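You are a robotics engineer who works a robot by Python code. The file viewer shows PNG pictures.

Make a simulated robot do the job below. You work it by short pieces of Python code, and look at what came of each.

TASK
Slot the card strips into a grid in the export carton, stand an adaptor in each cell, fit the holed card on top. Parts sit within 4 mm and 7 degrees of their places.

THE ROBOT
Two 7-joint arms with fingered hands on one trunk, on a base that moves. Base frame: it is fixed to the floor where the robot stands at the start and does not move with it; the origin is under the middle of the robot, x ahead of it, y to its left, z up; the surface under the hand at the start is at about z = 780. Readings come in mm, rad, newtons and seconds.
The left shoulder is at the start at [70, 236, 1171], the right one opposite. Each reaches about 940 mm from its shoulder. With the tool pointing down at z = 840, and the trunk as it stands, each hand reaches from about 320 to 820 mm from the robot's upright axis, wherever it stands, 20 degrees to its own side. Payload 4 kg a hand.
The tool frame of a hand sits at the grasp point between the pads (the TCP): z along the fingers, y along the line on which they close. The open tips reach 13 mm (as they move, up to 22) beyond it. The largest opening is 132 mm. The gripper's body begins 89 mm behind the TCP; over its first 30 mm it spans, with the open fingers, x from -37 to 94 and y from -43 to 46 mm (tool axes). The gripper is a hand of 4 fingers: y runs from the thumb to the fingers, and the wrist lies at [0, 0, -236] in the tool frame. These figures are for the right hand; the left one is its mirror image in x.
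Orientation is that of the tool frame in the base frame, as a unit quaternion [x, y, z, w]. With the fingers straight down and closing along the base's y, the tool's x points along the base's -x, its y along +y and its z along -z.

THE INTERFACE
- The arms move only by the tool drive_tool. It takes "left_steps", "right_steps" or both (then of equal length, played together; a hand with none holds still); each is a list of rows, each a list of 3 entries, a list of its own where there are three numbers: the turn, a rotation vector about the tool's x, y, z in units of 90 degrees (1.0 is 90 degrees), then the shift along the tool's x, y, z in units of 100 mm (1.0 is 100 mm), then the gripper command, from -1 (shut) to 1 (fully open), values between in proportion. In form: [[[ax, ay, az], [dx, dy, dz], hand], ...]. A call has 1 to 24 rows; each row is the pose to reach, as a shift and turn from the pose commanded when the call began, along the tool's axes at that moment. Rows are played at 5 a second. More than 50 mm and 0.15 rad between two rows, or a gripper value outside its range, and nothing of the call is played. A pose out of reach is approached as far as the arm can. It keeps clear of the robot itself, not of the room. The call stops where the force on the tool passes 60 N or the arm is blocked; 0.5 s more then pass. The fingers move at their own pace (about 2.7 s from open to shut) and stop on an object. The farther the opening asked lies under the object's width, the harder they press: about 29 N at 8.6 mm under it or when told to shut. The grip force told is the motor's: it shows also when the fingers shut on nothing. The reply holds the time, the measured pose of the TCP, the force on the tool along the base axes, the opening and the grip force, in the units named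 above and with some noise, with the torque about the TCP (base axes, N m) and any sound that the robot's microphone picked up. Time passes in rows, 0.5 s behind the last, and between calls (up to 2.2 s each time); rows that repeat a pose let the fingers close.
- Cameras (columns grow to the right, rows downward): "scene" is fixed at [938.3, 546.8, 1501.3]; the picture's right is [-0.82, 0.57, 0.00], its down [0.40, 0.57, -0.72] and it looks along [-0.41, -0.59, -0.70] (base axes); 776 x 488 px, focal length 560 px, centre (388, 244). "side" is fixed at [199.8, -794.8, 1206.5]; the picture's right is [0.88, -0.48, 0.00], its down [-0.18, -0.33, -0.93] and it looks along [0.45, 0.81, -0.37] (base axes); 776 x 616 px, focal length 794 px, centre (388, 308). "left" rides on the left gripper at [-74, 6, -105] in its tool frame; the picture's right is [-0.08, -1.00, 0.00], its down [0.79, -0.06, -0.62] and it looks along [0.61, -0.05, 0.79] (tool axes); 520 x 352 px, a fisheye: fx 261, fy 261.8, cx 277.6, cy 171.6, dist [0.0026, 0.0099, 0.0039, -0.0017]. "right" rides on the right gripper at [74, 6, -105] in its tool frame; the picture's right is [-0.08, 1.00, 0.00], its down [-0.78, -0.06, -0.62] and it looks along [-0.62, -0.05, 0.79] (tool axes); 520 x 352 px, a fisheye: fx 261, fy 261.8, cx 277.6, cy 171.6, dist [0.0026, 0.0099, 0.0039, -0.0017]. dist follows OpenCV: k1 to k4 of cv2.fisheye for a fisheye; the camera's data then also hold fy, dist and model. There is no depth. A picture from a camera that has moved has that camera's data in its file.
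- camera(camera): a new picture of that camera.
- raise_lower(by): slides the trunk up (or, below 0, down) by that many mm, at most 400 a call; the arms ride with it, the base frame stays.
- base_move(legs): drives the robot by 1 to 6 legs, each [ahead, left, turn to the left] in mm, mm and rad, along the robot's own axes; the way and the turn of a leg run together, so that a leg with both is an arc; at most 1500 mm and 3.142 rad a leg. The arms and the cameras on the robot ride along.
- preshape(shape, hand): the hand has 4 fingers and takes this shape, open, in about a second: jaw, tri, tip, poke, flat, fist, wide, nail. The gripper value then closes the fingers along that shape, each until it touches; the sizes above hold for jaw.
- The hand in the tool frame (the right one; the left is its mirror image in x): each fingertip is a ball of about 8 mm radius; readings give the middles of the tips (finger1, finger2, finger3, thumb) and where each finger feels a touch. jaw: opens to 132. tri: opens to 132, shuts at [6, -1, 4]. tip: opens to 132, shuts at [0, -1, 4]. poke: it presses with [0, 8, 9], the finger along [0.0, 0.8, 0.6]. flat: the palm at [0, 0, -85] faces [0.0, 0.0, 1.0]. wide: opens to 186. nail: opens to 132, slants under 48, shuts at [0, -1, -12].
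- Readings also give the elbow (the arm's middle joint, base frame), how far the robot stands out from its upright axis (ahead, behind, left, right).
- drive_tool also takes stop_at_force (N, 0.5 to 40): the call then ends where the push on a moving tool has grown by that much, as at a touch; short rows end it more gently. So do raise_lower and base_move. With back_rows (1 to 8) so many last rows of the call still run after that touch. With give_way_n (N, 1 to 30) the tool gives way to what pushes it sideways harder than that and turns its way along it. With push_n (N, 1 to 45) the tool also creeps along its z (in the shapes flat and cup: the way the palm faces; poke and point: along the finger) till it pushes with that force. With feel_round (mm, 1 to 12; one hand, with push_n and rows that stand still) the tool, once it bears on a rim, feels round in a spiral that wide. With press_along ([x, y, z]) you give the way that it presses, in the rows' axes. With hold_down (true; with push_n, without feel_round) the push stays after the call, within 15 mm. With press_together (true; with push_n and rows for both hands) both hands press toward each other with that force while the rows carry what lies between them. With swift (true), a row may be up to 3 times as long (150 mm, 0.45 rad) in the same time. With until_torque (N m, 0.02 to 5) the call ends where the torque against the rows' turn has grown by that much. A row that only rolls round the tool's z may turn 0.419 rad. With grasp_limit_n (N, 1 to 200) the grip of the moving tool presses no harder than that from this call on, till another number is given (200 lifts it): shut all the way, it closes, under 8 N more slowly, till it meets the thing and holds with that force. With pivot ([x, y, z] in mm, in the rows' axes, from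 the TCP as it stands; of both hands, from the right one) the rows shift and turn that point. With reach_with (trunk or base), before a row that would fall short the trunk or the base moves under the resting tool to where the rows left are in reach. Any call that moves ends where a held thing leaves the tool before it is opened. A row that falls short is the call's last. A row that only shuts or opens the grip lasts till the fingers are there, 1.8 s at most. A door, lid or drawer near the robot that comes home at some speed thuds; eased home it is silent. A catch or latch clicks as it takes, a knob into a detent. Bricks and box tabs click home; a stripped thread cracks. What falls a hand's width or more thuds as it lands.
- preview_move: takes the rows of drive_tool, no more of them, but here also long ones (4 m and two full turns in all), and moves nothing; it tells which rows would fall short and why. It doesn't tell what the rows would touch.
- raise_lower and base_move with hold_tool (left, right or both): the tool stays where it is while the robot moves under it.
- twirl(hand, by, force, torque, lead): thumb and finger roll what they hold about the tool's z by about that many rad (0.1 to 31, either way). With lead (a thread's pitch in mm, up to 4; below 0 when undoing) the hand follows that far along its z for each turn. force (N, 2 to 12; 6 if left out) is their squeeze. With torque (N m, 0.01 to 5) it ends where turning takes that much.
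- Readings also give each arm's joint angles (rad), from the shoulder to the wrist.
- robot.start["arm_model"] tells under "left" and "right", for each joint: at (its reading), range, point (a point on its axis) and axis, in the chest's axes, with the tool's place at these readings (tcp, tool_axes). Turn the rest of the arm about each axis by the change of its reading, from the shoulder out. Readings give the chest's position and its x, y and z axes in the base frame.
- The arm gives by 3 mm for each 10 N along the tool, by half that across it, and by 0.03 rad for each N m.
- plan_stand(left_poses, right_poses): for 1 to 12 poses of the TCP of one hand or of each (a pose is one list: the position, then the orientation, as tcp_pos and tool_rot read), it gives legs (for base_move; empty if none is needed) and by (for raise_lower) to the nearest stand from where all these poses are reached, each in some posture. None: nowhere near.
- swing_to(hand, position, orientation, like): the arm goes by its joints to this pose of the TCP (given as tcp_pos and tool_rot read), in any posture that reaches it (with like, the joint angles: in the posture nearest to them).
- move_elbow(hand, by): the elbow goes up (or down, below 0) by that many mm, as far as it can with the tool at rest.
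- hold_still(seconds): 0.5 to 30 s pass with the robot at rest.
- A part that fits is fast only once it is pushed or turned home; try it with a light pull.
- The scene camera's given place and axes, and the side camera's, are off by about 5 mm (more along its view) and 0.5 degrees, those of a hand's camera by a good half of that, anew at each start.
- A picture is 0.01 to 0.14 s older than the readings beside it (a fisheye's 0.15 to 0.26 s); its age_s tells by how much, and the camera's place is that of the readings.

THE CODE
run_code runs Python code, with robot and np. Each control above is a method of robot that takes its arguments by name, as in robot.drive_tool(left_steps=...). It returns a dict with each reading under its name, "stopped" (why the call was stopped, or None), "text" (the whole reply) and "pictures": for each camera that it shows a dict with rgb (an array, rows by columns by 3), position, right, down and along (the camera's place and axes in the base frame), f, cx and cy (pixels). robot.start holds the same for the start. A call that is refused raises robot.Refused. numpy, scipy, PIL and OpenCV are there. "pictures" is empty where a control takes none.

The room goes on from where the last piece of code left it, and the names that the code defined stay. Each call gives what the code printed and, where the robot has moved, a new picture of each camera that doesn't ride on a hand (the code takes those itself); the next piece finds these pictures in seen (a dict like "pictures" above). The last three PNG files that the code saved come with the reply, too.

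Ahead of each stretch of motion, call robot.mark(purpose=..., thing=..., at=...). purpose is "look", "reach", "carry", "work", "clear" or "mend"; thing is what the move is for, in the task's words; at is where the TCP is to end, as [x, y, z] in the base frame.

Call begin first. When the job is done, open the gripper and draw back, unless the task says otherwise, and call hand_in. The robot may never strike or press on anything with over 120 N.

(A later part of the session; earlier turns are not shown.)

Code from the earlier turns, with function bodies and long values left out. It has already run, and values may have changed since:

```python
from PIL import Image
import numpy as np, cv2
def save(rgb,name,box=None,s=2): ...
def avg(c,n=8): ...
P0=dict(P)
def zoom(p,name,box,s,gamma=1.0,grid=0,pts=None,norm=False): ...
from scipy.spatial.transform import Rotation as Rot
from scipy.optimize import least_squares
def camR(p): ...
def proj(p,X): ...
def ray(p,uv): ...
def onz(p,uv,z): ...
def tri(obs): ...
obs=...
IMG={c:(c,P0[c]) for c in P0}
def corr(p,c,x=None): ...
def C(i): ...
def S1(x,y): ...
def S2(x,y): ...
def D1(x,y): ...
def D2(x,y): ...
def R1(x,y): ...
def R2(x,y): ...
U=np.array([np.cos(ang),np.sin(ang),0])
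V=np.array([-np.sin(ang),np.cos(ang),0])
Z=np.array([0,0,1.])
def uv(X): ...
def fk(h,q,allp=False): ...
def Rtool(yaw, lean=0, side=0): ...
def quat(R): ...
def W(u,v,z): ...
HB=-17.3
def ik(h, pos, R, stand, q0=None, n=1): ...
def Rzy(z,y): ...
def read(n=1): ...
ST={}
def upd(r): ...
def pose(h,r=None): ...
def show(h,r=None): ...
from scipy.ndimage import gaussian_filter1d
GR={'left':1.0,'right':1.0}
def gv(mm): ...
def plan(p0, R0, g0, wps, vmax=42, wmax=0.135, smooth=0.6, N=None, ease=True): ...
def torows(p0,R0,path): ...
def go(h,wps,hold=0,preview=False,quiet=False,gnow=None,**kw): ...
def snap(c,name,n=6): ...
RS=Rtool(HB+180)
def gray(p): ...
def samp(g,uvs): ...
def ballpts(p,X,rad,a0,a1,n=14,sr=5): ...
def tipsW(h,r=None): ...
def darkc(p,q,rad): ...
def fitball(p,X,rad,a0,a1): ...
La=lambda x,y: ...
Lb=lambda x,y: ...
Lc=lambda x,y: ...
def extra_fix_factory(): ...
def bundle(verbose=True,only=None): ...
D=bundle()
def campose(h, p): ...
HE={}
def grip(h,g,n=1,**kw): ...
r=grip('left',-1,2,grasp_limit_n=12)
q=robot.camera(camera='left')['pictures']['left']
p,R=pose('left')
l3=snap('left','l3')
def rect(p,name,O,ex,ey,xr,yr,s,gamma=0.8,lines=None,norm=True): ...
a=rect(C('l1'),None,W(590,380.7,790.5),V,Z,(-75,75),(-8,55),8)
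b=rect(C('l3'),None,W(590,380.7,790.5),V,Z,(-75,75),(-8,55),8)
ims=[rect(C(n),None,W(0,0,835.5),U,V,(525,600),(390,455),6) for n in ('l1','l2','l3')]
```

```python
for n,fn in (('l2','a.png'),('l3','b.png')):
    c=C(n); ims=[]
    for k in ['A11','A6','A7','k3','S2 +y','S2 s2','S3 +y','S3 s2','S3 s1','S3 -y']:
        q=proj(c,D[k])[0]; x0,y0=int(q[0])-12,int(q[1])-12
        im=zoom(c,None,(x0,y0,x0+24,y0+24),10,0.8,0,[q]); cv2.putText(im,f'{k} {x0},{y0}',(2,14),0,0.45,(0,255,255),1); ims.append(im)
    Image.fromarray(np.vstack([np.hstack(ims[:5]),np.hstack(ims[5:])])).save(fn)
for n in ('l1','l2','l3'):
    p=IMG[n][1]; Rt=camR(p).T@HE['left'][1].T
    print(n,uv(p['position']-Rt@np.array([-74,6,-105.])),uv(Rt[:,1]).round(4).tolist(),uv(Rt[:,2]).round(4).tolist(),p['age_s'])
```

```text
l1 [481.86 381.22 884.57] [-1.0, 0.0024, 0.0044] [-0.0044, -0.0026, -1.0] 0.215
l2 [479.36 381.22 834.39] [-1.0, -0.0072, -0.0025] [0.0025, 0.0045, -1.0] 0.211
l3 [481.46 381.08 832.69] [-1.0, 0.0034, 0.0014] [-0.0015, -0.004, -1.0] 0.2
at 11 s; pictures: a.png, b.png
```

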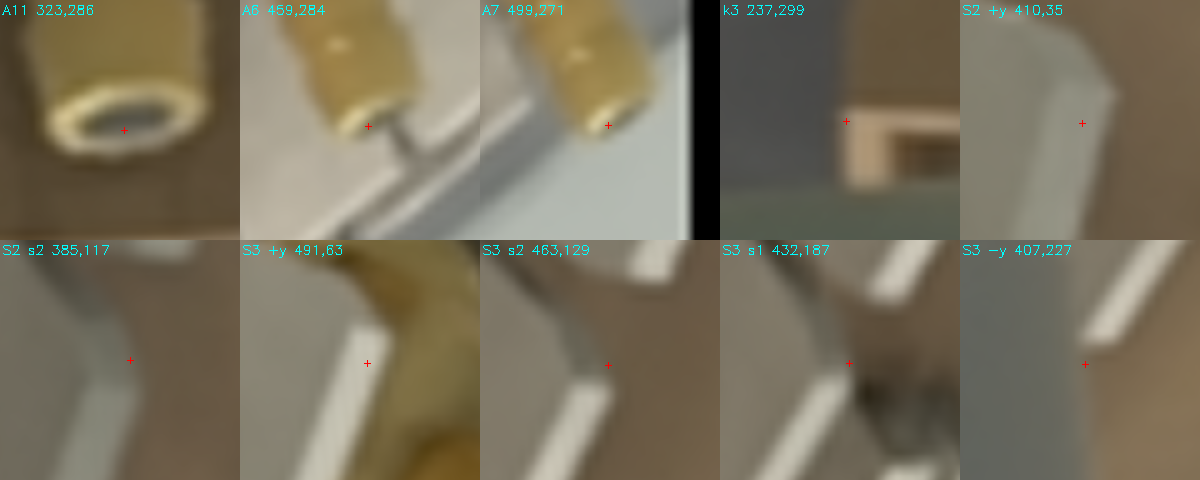

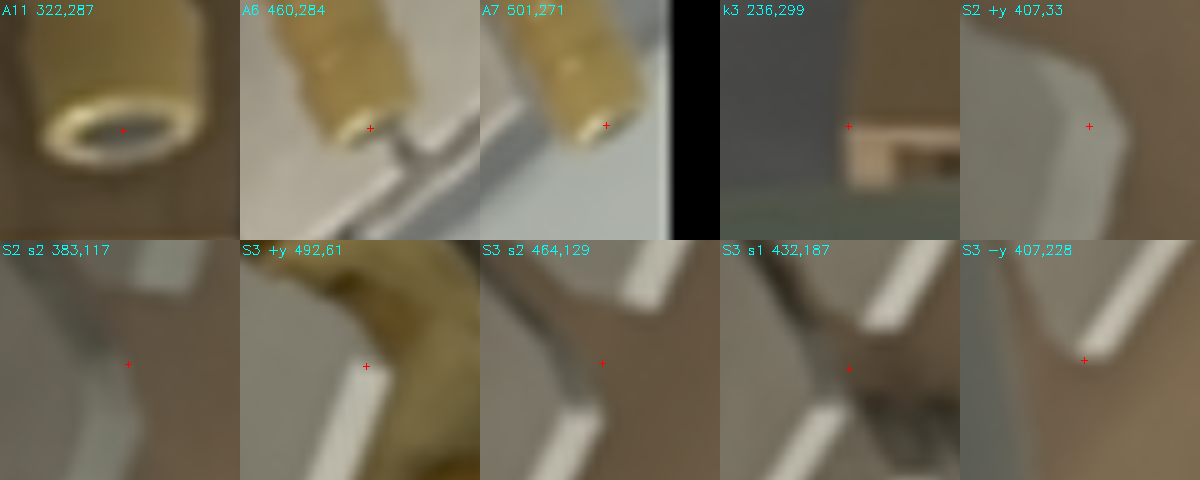

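```python
HEp={'left':np.array([-74,6,-105.]),'right':np.array([74,6,-105.])}
def attach(pic,h,p,R):
    q=dict(pic); q['position0']=pic.get('position0',pic['position']); q['position']=p+R@HEp[h]; M=(R@HE[h][1]).T
    q['right'],q['down'],q['along']=M; q['tool']=(p,R); return q
def snap(c,name,n=6):
    p=avg(c,n)
    if c in('left','right'): p=attach(p,c,*pose(c)); p['reading']=ST['r']
    IMG[name]=(c,p); return C(name)
def rv(e): return Rot.from_rotvec(np.radians(W(*e))).as_matrix()
IMG['left']=('left',attach(P0['left'],'left',*pose('left',robot.start)))
IMG['right']=('right',attach(P0['right'],'right',*pose('right',robot.start)))
IMG['r1']=('right',attach(IMG['r1'][1],'right',*pose('right')))
IMG['l1']=('left',attach(IMG['l1'][1],'left',W(481.64,381.49,884.8),rv((-0.12,0.23,-0.27))@RS))
IMG['l2']=('left',attach(IMG['l2'][1],'left',W(479.77,379.44,835.3),rv((0.28,-0.2,0.37))@RS))
IMG['l3']=('left',attach(IMG['l3'][1],'left',*pose('left')))
def addo(img,d):
    for k,(x0,y0,col,row,x,y) in d.items(): obs[k][img]=(x0+(x-240*col)/10,y0+(y-240*row)/10)
addo('l2',{'A11':(323,286,0,0,127,120),'k3':(237,299,3,0,843,109),'S2 +y':(410,35,4,0,1089,88),'S3 +y':(491,63,1,1,373,330),'S3 -y':(407,227,4,1,1098,344),'S3 s2':(463,129,2,1,620,332),'S3 s1':(432,187,3,1,858,340),'A6':(459,284,1,0,374,117),'A7':(499,271,2,0,616,120)})
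addo('l3',{'A11':(322,287,0,0,123,130),'k3':(236,299,3,0,843,126),'S3 +y':(492,61,1,1,372,364),'S3 -y':(407,228,4,1,1092,358),'S3 s2':(464,129,2,1,611,358),'S3 s1':(432,187,3,1,852,366),'A6':(460,284,1,0,369,128),'A7':(501,271,2,0,610,125)})
D=bundle(only='AkSL')
```

```text
cost 75.33295250000401 549
scene [  4.81   1.68 -13.  ] [ 0.28  0.33 -0.17]
side [ 0.57  1.79 -1.28] [-0.08 -0.3  -0.12]
left [ 0.8   1.16 -0.16] [ 0.15  0.15 -0.08]
right [-1.39 -1.3   3.88] [-0.04  0.03 -0.05]
   left [-0.06  0.03  0.01] [ 0.02  0.01 -0.01]
   right [-0.15  0.2  -0.22] [0.02 0.06 0.07]
   l1 [ 0.28  0.34 -0.16] [ 0.02 -0.03 -0.02]
   r1 [ 0.19 -0.33  0.23] [-0.03 -0.06 -0.06]
   l2 [-0.33 -0.18  0.02] [-0.02  0.04  0.01]
   l3 [0.12 0.01 0.16] [-0.   -0.    0.01]
A1 [ 765.81 -177.06  860.03] {'scene': [-0.1, 0.1], 'side': [-0.1, -0.0], 'r1': [0.3, -0.3]}
A2 [784.57 -73.75 860.04] {'scene': [-0.2, 0.1], 'side': [-0.3, 0.2], 'right': [-0.4, 0.5], 'r1': [0.3, -0.2]}
A3 [754.33   9.51 860.03] {'scene': [0.1, -0.1], 'side': [-0.0, 0.1], 'right': [-0.1, 0.4], 'r1': [0.3, -0.2]}
A4 [654.6   89.93 860.04] {'scene': [0.1, 0.1], 'side': [-0.0, 0.1], 'right': [-0.3, 0.3], 'r1': [0.3, -0.2]}
A5 [644.64 164.85 860.03] {'scene': [0.1, 0.1], 'side': [0.0, -0.1], 'right': [-0.3, 0.3], 'r1': [0.2, -0.3]}
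A6 [700.94 237.56 860.02] {'scene': [0.2, -0.3], 'side': [-0.1, 0.0], 'right': [-0.4, 0.4], 'l1': [0.3, 0.1], 'l2': [-0.3, -0.1], 'l3': [0.2, -0.1]}
A7 [768.44 245.99 860.04] {'scene': [0.0, 0.0], 'side': [0.2, 0.0], 'right': [0.0, 0.2], 'l1': [0.3, 0.5], 'l2': [-0.3, -0.4], 'l3': [-0.3, -0.1]}
A8 [729.   371.42 860.04] {'scene': [-0.2, 0.1], 'side': [-0.0, -0.0], 'r1': [0.2, -0.3]}
A9 [756.   442.93 860.05] {'scene': [0.0, 0.1], 'side': [0.0, 0.3]}
A10 [634.15 433.09 860.  ] {'scene': [0.1, 0.1], 'side': [-0.1, -0.4], 'l1': [0.7, 0.8]}
A11 [530.92 274.49 860.03] {'scene': [0.1, -0.1], 'side': [-0.4, 0.1], 'right': [-0.4, 0.2], 'l1': [0.6, 0.7], 'l2': [-0.6, -0.4], 'l3': [0.3, -0.1]}
A12 [455.3  -31.58 860.03] {'scene': [-0.2, 0.0], 'side': [-0.1, -0.0]}
k1 [609.75  57.29 856.51] {'scene': [-0.4, -0.1], 'side': [0.1, 0.1], 'right': [-0.1, -0.2]}
k2 [471.07  55.76 856.46] {'scene': [-0.1, -0.3], 'side': [-0.0, -0.3], 'left': [-0.0, 0.1]}
k3 [466.53 238.72 856.52] {'scene': [-0.1, -0.3], 'side': [-0.3, 0.5], 'right': [-0.5, -0.3], 'left': [-0.5, -0.8], 'l1': [0.3, 0.7], 'l2': [-0.7, -0.1], 'l3': [0.5, -0.2]}
k4 [606.54 242.42 856.52] {'scene': [-0.1, 0.2], 'side': [0.1, -0.0], 'right': [-0.3, -0.3]}
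L1 top -y [792.64  21.71 835.87] {'scene': [0.0, -0.2], 'side': [0.1, 0.4], 'right': [0.1, 0.3]}
L1 top +y [793.6  195.95 835.78] {'scene': [0.1, -0.0], 'side': [0.0, -0.1], 'right': [-0.3, 0.3]}
L1 s1 [793.56  64.36 835.79] {'scene': [-0.1, -0.1], 'side': [0.1, -0.1], 'right': [-0.2, -0.0]}
L1 s2 [793.5  108.77 835.79] {'scene': [0.0, -0.2], 'side': [0.2, -0.1], 'right': [-0.1, -0.1]}
L1 s3 [793.49 154.04 835.78] {'scene': [0.1, -0.2], 'side': [0.2, -0.2], 'right': [-0.1, -0.0]}
L2 top -y [813.89  28.52 835.86] {'scene': [0.0, -0.1], 'side': [0.2, 0.2], 'right': [0.1, 0.1]}
L2 top +y [812.5  202.97 835.81] {'scene': [0.3, 0.2], 'side': [0.2, -0.2], 'right': [-0.4, -0.0]}
L2 s1 [813.8   70.61 835.81] {'scene': [-0.1, -0.2], 'side': [0.0, 0.1], 'right': [-0.0, 0.1]}
L2 s2 [813.43 115.62 835.81] {'scene': [0.0, -0.1], 'side': [0.1, 0.0], 'right': [-0.1, 0.1]}
L2 s3 [813.28 160.87 835.78] {'scene': [-0.1, -0.1], 'side': [-0.0, -0.2], 'right': [-0.3, -0.0]}
S1 +y [481.27 444.67 835.86] {'scene': [-0.0, 0.1], 'side': [-0.1, 0.0], 'right': [-0.6, -0.2], 'l1': [0.7, 0.4]}
S2 +y [536.43 444.48 835.92] {'scene': [0.1, -0.1], 'side': [-0.1, 0.4], 'right': [-0.9, -0.3], 'l1': [0.9, 0.7], 'l2': [-0.9, -0.8]}
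S3 +y [591.52 444.59 835.84] {'scene': [0.1, -0.1], 'side': [-0.1, 0.3], 'right': [-0.5, 0.1], 'l1': [0.8, 0.5], 'l2': [-0.6, -0.5], 'l3': [-0.1, 0.1]}
S1 -y [481.3  316.92 835.84] {'scene': [-0.2, 0.0], 'side': [0.0, 0.0], 'l1': [0.4, 0.5]}
S2 -y [536.71 316.17 835.76] {'scene': [0.2, -0.3], 'right': [-0.2, 0.3]}
S3 -y [591.98 316.83 835.85] {'scene': [-0.2, 0.2], 'side': [0.0, -0.1], 'l2': [-0.6, -0.2], 'l3': [-0.0, -0.2]}
S1 s2 [481.26 403.29 835.79] {'scene': [-0.2, 0.1], 'side': [0.1, -0.2], 'right': [-0.2, -0.1], 'l1': [0.5, 0.6]}
S2 s2 [536.38 403.38 835.83] {'scene': [-0.1, 0.1], 'side': [0.1, 0.0], 'right': [-0.2, 0.0], 'l1': [0.5, 0.6]}
S3 s2 [591.6  403.43 835.77] {'scene': [-0.1, 0.0], 'side': [0.1, -0.1], 'right': [0.1, -0.0], 'l1': [0.9, 0.4], 'l2': [-0.7, -0.3], 'l3': [-0.2, 0.1]}
S3 s1 [591.51 358.26 835.77] {'scene': [0.1, 0.0], 'side': [0.1, -0.2], 'l1': [0.5, 0.6], 'l2': [-0.6, -0.3], 'l3': [0.1, -0.0]}
l1 [-0.24 -0.63];l1 [1.56 0.29];l1 [-0.96  0.51];l1 [-0.21 -0.78];r1 [ 0.26 -0.26];r1 [-1.14  0.58];r1 [0.45 0.53];r1 [-0.1  -0.44];
at 11 s; pictures: none, as the robot has not moved
```

```python
CY=1.15; CC=W(538.5,148.55,0)
def cart():
    a=np.radians(HB+CY); return np.array([np.cos(a),np.sin(a),0]),np.array([-np.sin(a),np.cos(a),0])
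def K(a,b,z):
    cu,cv=cart(); return CC+a*cu+b*cv+z*Z
def kc(X):
    cu,cv=cart(); return np.array([(X-CC)@cu,(X-CC)@cv,X[2]])
def kd(d):
    cu,cv=cart(); return np.array([d@cu,d@cv,d[2]])
RP=Rtool(HB+CY+270)
p,R=pose('left')
robot.mark(purpose='carry',thing='short card strip',at=K(0,-45,843).tolist())
wps=[(p+Z*85,R),(K(0,-45,922),RP),(K(0,-45,906),RP)]
go('left',wps,preview=True)
r=go('left',wps,hold=1)
l4=snap('left','l4')
zoom(l4,'a.png',(0,0,520,352),2.5,0.8,20)
```

```text
15 every row is in reach
left fingertips at the last pose, as now bent (base frame): [[523.0, -63.0, 900.0], [545.0, -69.0, 900.0], [567.0, -76.0, 900.0], [549.0, -54.0, 902.0]]
left t 15.7 stop None uvz [542.06 104.11 904.2 ] y [0.025, -1.0, 0.0] z [-0.002, -0.0, -1.0] F [0.7, 0.1, 0.6] open 0.6 gf 11.3
   tips [[-23.2, 6.4, 5.3], [0.3, 7.3, 5.1], [23.1, 8.3, 4.9], [-0.8, -8.0, 3.1]] q [1.977, 0.03, -1.869, 1.78, -1.206, 0.337, 1.772]
    left_touch [[-23.2, 1.2, 3.7], [0.2, 1.0, 3.5], [23.3, 1.9, 4.9], [-0.3, -2.6, 4.8]]
   err [ 2.66  0.55 -1.8 ] [-0.02  0.11  0.28]
at 16 s; pictures: scene, side, a.png
```

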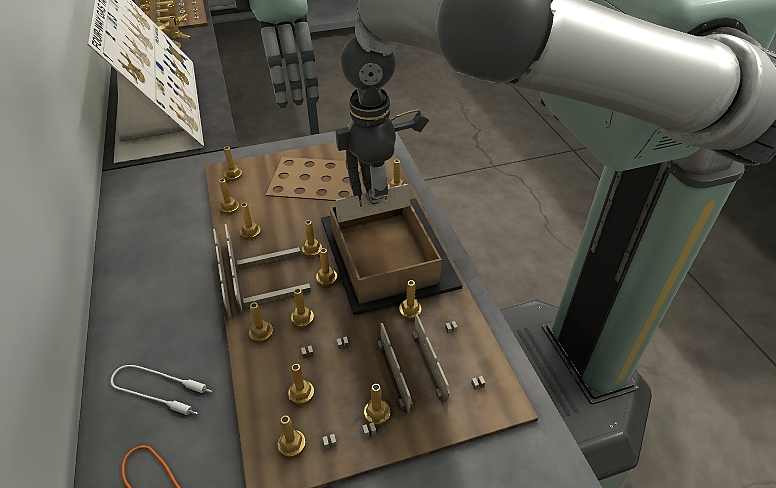

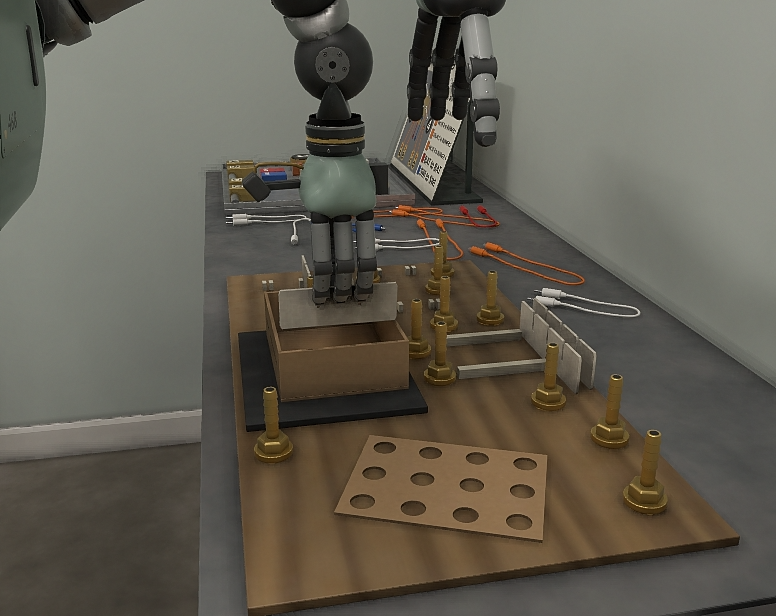

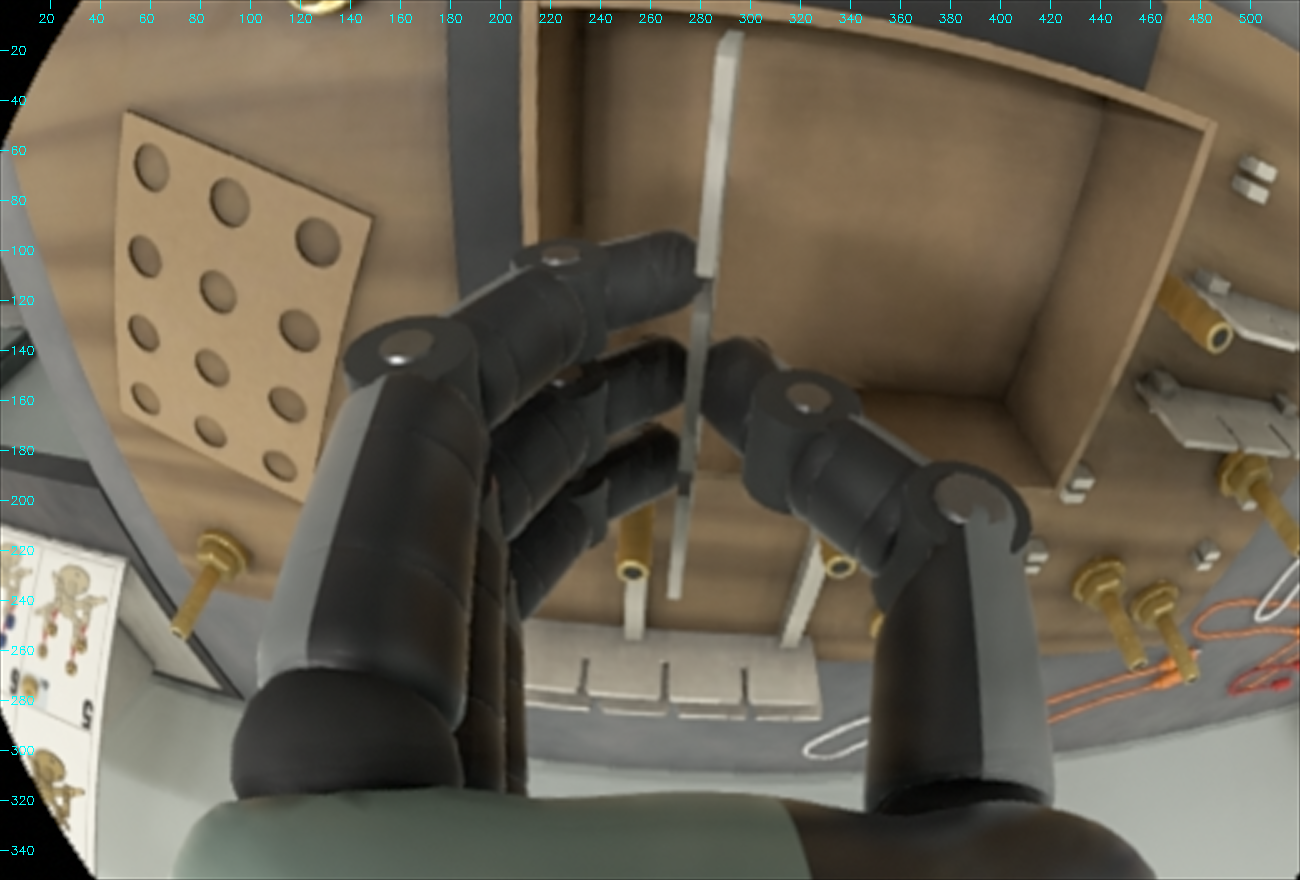

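```python
def outline(kind):
    H=65.5 if kind=='S' else 88.0; sl=[22.5,-22.5] if kind=='S' else [45,0,-45]
    o=[(-H+2,0),(H-2,0),(H,6),(H,39),(H-2,45)]
    for s in sl: o+=[(s+3.5,45),(s+1.8,41),(s+1.8,22.3),(s-1.8,22.3),(s-1.8,41),(s-3.5,45)]
    o+=[(-H+2,45),(-H,39),(-H,6)]
    return np.array(o)
def strip_lines(kind,t,R):
    o=outline(kind); o=np.vstack([o,o[:1]])
    return [t+np.stack([o[:,0],np.full(len(o),y),o[:,1]],1)@R.T for y in(-1.5,1.5)]
def dens(L,step=4):
    out=[]
    for a,b in zip(L[:-1],L[1:]):
        n=max(1,int(np.linalg.norm(b-a)/step)); out+=[a+(b-a)*k/n for k in range(n)]
    return np.array(out+[L[-1]])
def over(p,name,lines,s=None,box=None,gamma=0.8,pts=None,m=10):
    Q=[proj(p,dens(np.array(L))) for L in lines]; A=np.vstack(Q)
    if box is None:
        h,w=p['rgb'].shape[:2]; box=(max(0,int(A[:,0].min())-m),max(0,int(A[:,1].min())-m),min(w,int(A[:,0].max())+m),min(h,int(A[:,1].max())+m))
    if s is None: s=min(1250/(box[2]-box[0]),1100/(box[3]-box[1]),12)
    im=zoom(p,None,box,s,gamma,10,pts); ov=im.copy()
    for k,q in enumerate(Q):
        cv2.polylines(ov,[np.round(((q-box[:2])*s-0.5)*16).astype(np.int32)],False,[(255,0,0),(0,255,0),(0,128,255)][k%3],1,cv2.LINE_AA,4)
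    im=(0.6*ov+0.4*im).astype('uint8')
    if name: Image.fromarray(im).save(name)
    print('box',box,'s',s)
    return im
def carton_lines(z=856.5,hi=(66.5,89),ho=(69.5,92),zf=800.5):
    f=lambda h,z:np.array([K(a*h[0],b*h[1],z) for a,b in[(1,1),(1,-1),(-1,-1),(-1,1),(1,1)]])
    return [f(ho,z),f(hi,z),f(hi,zf)]
# strip pose in the tool frame as gripped
p3,R3=IMG['l3'][1]['tool']
Rs=np.array([V,-U,Z]).T; ts=W(481.27,380.8,790.8)
INH=(R3.T@(ts-p3),R3.T@Rs); print(INH)
def held(h='left',inh=None):
    p,R=pose(h); inh=inh or INH; return p+R@inh[0],R@inh[1]
sd4=snap('side','sd4'); sc4=snap('scene','sc4')
L=strip_lines('S',*held())
over(sd4,'a.png',L); over(sc4,'b.png',L); over(l4,'c.png',L,box=(220,0,340,250))
```

```text
(array([ 0.1 , -0.27, 42.4 ]), array([[-1.,  0.,  0.],
       [ 0.,  1.,  0.],
       [-0.,  0., -1.]]))
box (269, 272, 407, 340) s 9.057971014492754
box (325, 175, 419, 232) s 12
box (220, 0, 340, 250) s 4.4
at 16 s; pictures: a.png, b.png, c.png
```

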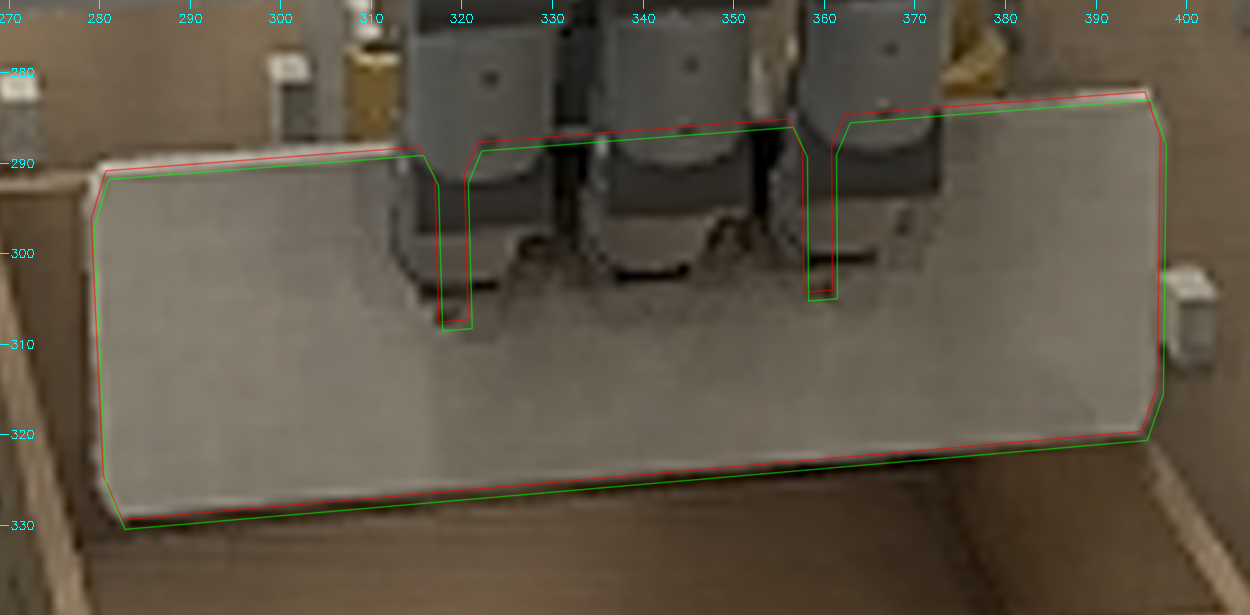

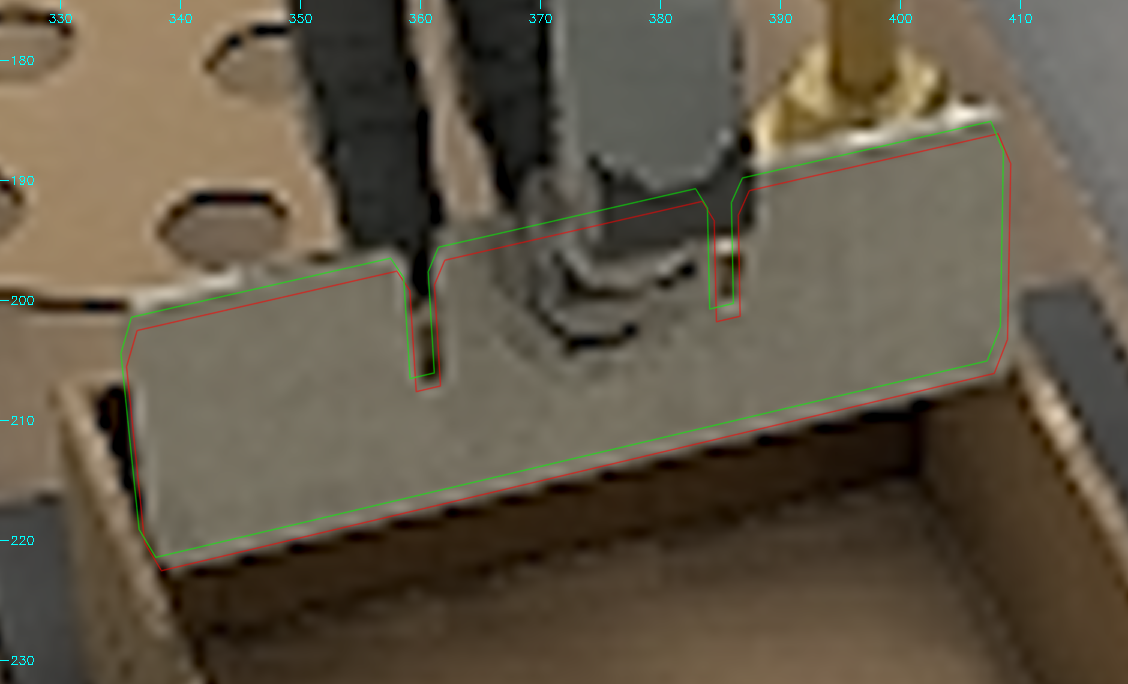

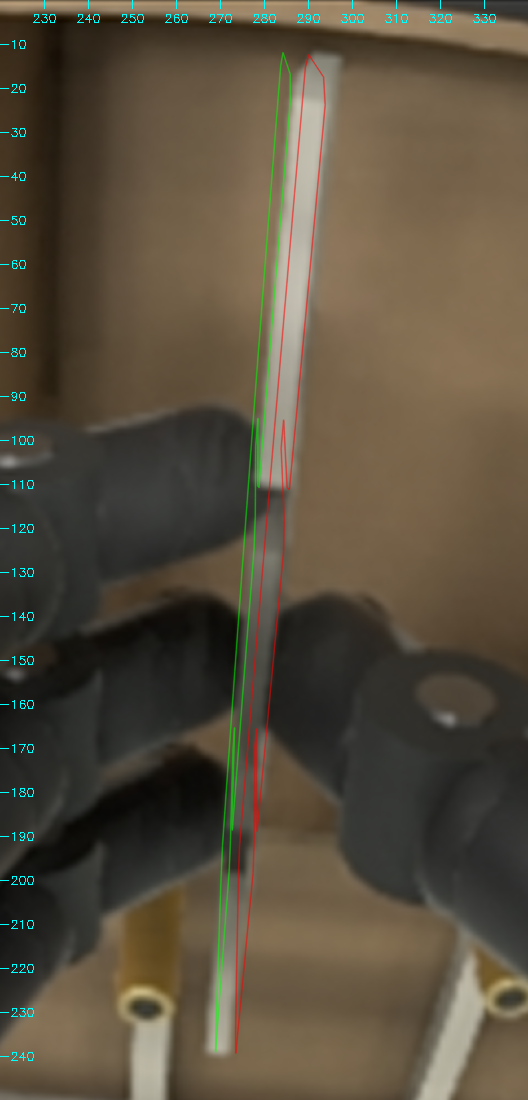

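```python
def edge_search(p,X,Tn,sr,sig=0.7,pol=None):
    # X: 3D points, Tn: 3D tangents. returns image points, normals, strength
    rgb=np.asarray(p['rgb'],float); g=np.log(rgb.mean(2)+8); ch=(rgb[...,0]-rgb[...,2])/(rgb.mean(2)+8)
    q=proj(p,X); tq=proj(p,X+Tn*0.5)-q; ln=np.linalg.norm(tq,axis=1); tq/=np.maximum(ln,1e-9)[:,None]; n=np.stack([-tq[:,1],tq[:,0]],1)
    t=np.arange(-sr-2,sr+2.01,0.1); G=0
    for ch_,w in((g,1),(ch,1.0)):
        pr=sum(samp(ch_,q[:,None,:]+t[None,:,None]*n[:,None,:]+k*tq[:,None,:]) for k in(-1,0,1))/3
        G=G+(w*gaussian_filter1d(pr,sig*10,axis=1,order=1,mode='nearest')*10)**2
    G=np.sqrt(G); m=np.abs(t)<=sr; Gm=G[:,m]; k=Gm.argmax(1); ok=(k>0)&(k<m.sum()-1)
    h,w=g.shape; ok&=(q[:,0]>3)&(q[:,0]<w-3)&(q[:,1]>2)&(q[:,1]<h-3)&(ln>0.05)
    return q+t[m][k][:,None]*n,n,Gm.max(1)*ok
def handmask(p,h,X,r=None):
    # True where the sight line to X passes the fingers of hand h
    r=r or ST['r']; tp,R=pose(h,r); tips=np.array(r[h+'_fingertips']); caps=[]
    for i,t in enumerate(tips):
        if i<3: a=t+[0,17.5,-11]; b=t+[0,33,-42]; c=np.array([t[0],30,-88]); rad=10
        else: a=t+[0,-15,-14]; b=t+[0,-36,-40]; c=np.array([0,-26,-88]); rad=12
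        for u_,v_ in((t,a),(a,b),(b,c)): caps+=[(u_+(v_-u_)*k,rad) for k in np.linspace(0,1,5)]
    cs=tp+np.array([c for c,_ in caps])@R.T; rad=np.array([r_ for _,r_ in caps])
    d=X-p['position']; L=np.linalg.norm(d,axis=1); d=d/L[:,None]; e=cs-p['position']
    al=d@e.T; ds=np.sqrt(np.maximum((e**2).sum(1)[None]-al**2,0))
    return (ds<rad[None]).any(1)
def strip_samples(kind,t,R,p,step=3,slots=True):
    o=outline(kind); X=[];Tn=[]; cam=R.T@(p['position']-t); ys=np.sign(cam[1])*1.5
    for a,b in zip(o,np.roll(o,-1,0)):
        L=np.linalg.norm(b-a); d=(b-a)/L; nrm=np.array([d[1],-d[0]])
        inner=abs(a[0])<(60 if kind=='S' else 80) and abs(b[0])<(60 if kind=='S' else 80) and not(a[1]==45 and b[1]==45)
        if inner or L<4: continue
        vis=(np.array([cam[0],cam[2]])-a)@nrm>0
        n=max(1,int(L/step))
        for k in range(n):
            m=a+(b-a)*(k+.5)/n
            X.append([m[0],-ys if vis else ys,m[1]]);Tn.append([d[0],0,d[1]])
    return np.array(X),np.array(Tn)
def fit_strip(kind,t,R,pics,hands=('left',),srs=(3,2,1.5),extra=None,prior=(3,0.1),verbose=True):
    t0,R0=t.copy(),R.copy(); piv=np.array([0,0,22.5])
    for sr in srs:
        M=[]
        for p in pics:
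            X,Tn=strip_samples(kind,t,R,p); Xw=t+X@R.T
            q,n,s=edge_search(p,Xw,Tn@R.T,sr); ok=s>0.04
            for h in hands: ok&=~handmask(p,h,Xw)
            M.append((p,X[ok],q[ok],n[ok]))
        def mk(x):
            R1=R0@Rot.from_rotvec(x[3:]).as_matrix(); return t0+R0@piv+R0@x[:3]-R1@piv,R1
        def f(x):
            t1,R1=mk(x); r=[x[:3]/prior[0],x[3:]/prior[1]]
            for p,X,q,n in M:
                if len(X): r.append(((proj(p,t1+X@R1.T)-q)*n).sum(1)/0.6)
            for p,X,q,w in extra or []: r.append((proj(p,t1+R1@np.array(X,float))[0]-q)*w)
            return np.concatenate(r)
        s=least_squares(f,np.zeros(6),loss='cauchy',f_scale=1.0); t,R=mk(s.x)
    if verbose:
        for p,X,q,n in M:
            if len(X): e=((proj(p,t+X@R.T)-q)*n).sum(1); print('  n',len(X),'med',np.median(np.abs(e)).round(2),end=';')
        print()
    return t,R
def rep(t,R,kind='S'):
    b=kc(t); top=kc(t+45*R[:,2]); x=kd(R[:,0]); 
    ax=0 if abs(x[0])>abs(x[1]) else 1; x=x*np.sign(x[ax])
    print('plain edge',b,'slotted edge',top,'yaw',round(np.degrees(np.arctan2(x[1],x[0]) if ax==0 else np.arctan2(-x[0],x[1])),2),'pitch',round(np.degrees(x[2]),2),'tilt',round(np.degrees(np.arcsin((top-b)[1-ax]/45))*np.sign((top-b)[2]),2))
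t,R=held()
piv=t+38*R[:,2]; R=R@Rot.from_euler('x',5,degrees=True).as_matrix(); t=piv-38*R[:,2]; rep(t,R)
for pics in ([l4],[sd4,sc4],[l4,sd4,sc4]):
    t1,R1=fit_strip('S',t,R,pics); rep(t1,R1)
L=strip_lines('S',t1,R1)
over(l4,'a.png',L,box=(255,0,320,130)); zoom(l4,'b.png',(255,0,320,130),8.46,0.8,10); over(l4,'c.png',carton_lines(),box=(195,0,500,215))
```

```text
plain edge [  2.72 -47.56 861.94] slotted edge [  2.97 -43.66 906.77] yaw 0.55 pitch -0.37 tilt 4.97
  n 59 med 0.16;
plain edge [  4.5  -43.38 863.91] slotted edge [ -0.44 -44.68 908.62] yaw -0.43 pitch 6.28 tilt -1.65
  n 90 med 0.15;  n 81 med 0.11;
plain edge [  2.02 -42.76 862.45] slotted edge [  2.43 -44.22 907.43] yaw -0.06 pitch -0.53 tilt -1.86
  n 61 med 0.21;  n 90 med 0.11;  n 82 med 0.3;
plain edge [  1.91 -43.22 862.55] slotted edge [  2.32 -44.64 907.53] yaw -0.06 pitch -0.53 tilt -1.81
box (255, 0, 320, 130) s 8.461538461538462
box (195, 0, 500, 215) s 4.098360655737705
at 16 s; pictures: a.png, b.png, c.png
```

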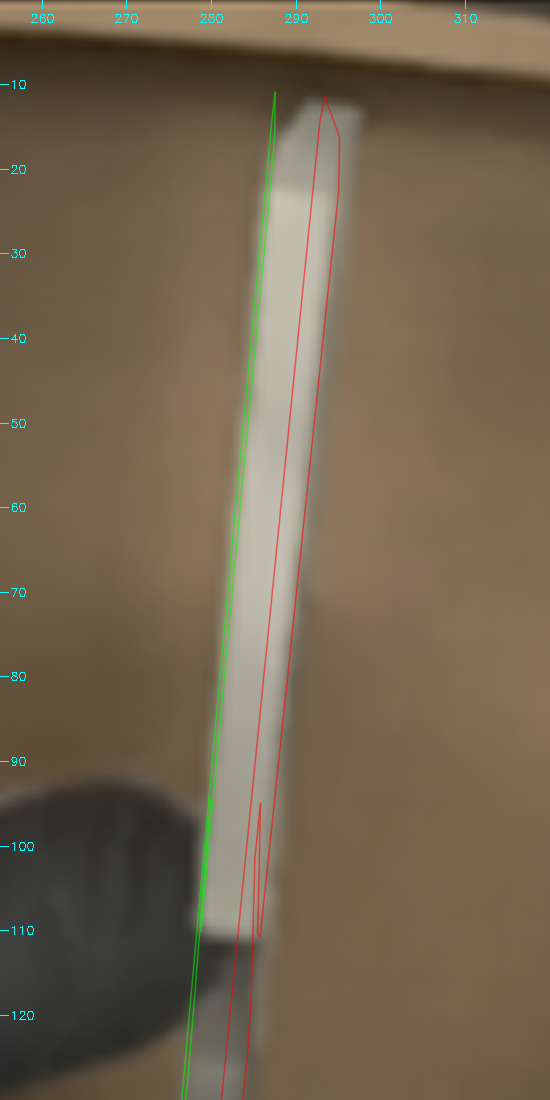

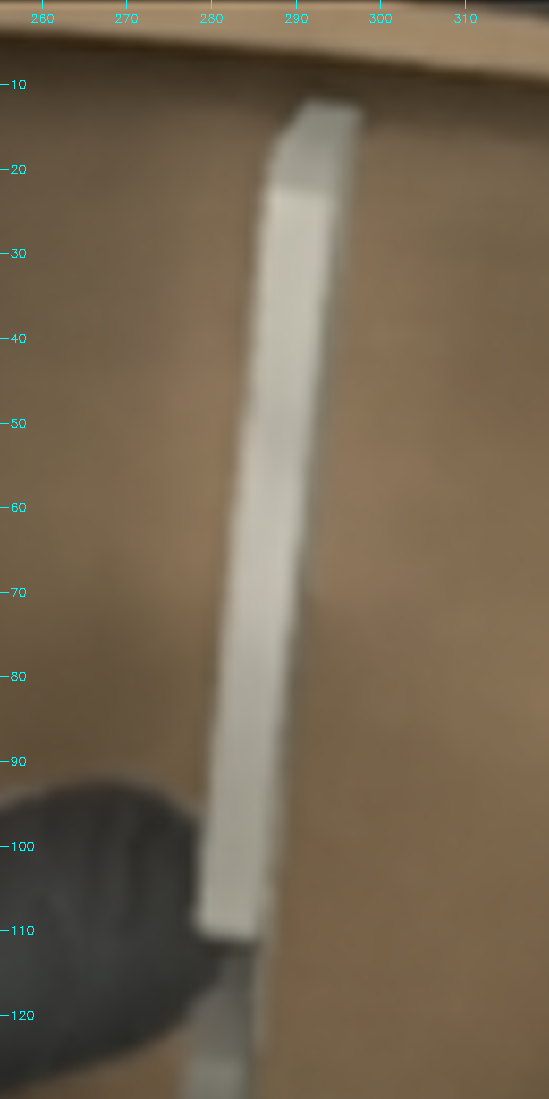

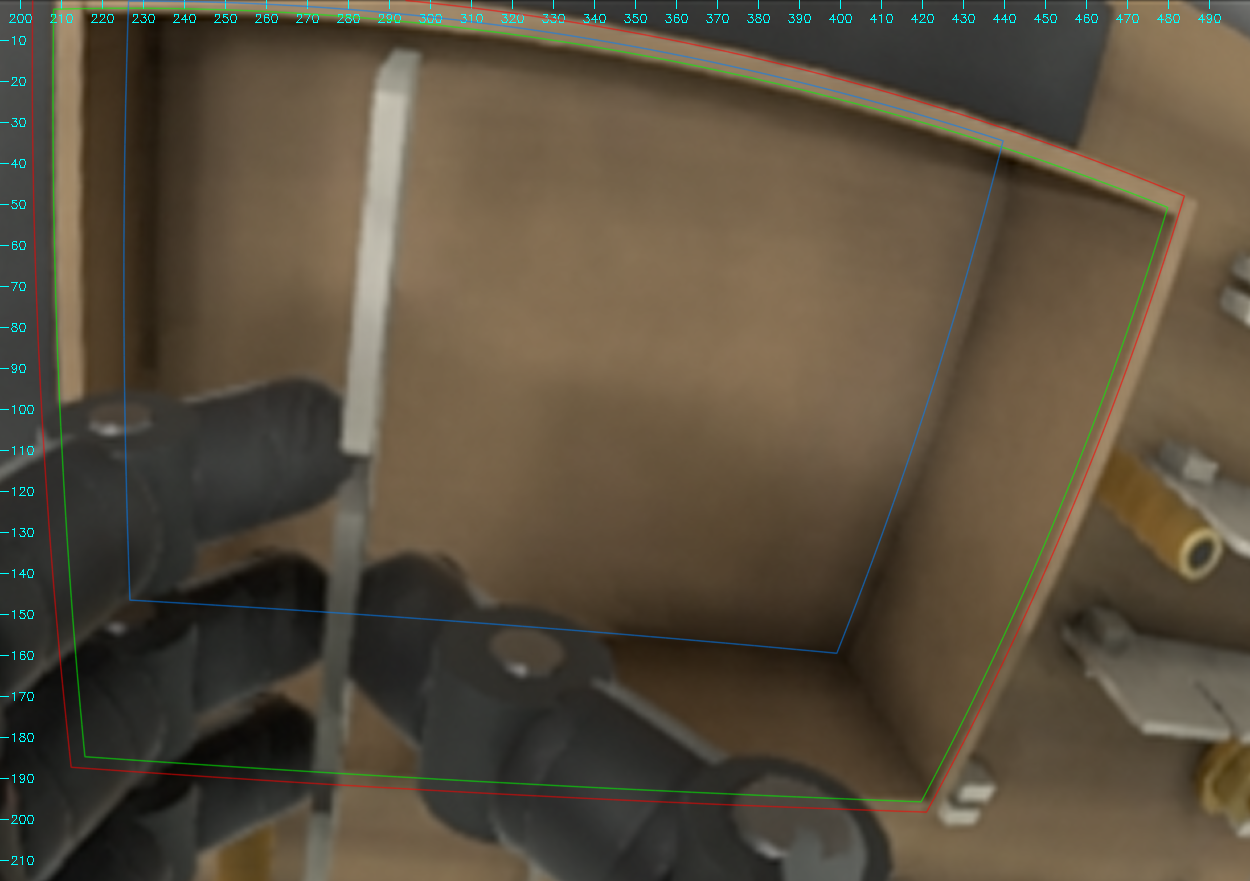

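```python
def sheet(c,keys,fn,r=12,s=10,cols=5,pts3=None):
    ims=[];org={}
    for k in keys:
        q=proj(c,(pts3 or D)[k])[0]; x0,y0=int(q[0])-r,int(q[1])-r
        im=zoom(c,None,(x0,y0,x0+2*r,y0+2*r),s,0.8,0,[q]); cv2.putText(im,f'{k}',(2,14),0,0.45,(0,255,255),1)
        org[k]=(x0-(len(ims)%cols)*2*r,y0-(len(ims)//cols)*2*r,s); ims.append(im)
    while len(ims)%cols: ims.append(np.zeros_like(ims[0]))
    Image.fromarray(np.vstack([np.hstack(ims[i:i+cols]) for i in range(0,len(ims),cols)])).save(fn); return org
def pick(img,org,d):
    for k,(x,y) in d.items(): obs[k][img]=(org[k][0]+x/org[k][2],org[k][1]+y/org[k][2])
org=sheet(l4,['A1','A4','A5','A8','A9','A11','k3','k4','c1','c2','c3','L1 s1','L1 s2','L1 s3','L2 top +y'],'a.png')
hp={}
for i in range(3):
    for j in range(4):
        n=f'h{i}{j}'; q0=proj(l4,D[n])[0]
        # fit the top rim of the hole
        X=D[n].copy(); a=np.linspace(0,2*np.pi,24,endpoint=False); cs=np.stack([np.cos(a),np.sin(a),0*a],1); tn=np.stack([-np.sin(a),np.cos(a),0*a],1)
        rad=10.3
        for sr in (7,3,2):
            q,nn,s_=edge_search(l4,X+rad*cs,tn,sr); ok=s_>0.02
            f=lambda x:((proj(l4,X+np.array([x[0],x[1],0])+x[2]*cs[ok])-q[ok])*nn[ok]).sum(1)
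            s=least_squares(f,[0,0,rad],loss='cauchy',f_scale=0.5); X=X+np.array([s.x[0],s.x[1],0]); rad=s.x[2]
        hp[n]=proj(l4,X)[0]; print(n,uv(X)-uv(D[n]),rad.round(1))
zoom(l4,'b.png',(35,35,160,210),6,0.8,10,list(hp.values()))
```

```text
h00 [-0.96  5.72  0.  ] 10.6
h01 [-0.93  5.54  0.  ] 10.6
h02 [-0.33  5.39  0.  ] 10.7
h03 [-0.24  5.2   0.  ] 10.8
h10 [-1.5  4.7  0. ] 10.6
h11 [-0.75  5.06  0.  ] 10.7
h12 [-0.36  5.1   0.  ] 10.8
h13 [-0.32  4.72  0.  ] 10.8
h20 [-0.77  4.29  0.  ] 10.6
h21 [-1.    4.54  0.  ] 10.6
h22 [-0.64  4.25  0.  ] 10.6
h23 [-0.33  4.54  0.  ] 10.7
at 16 s; pictures: a.png, b.png
```

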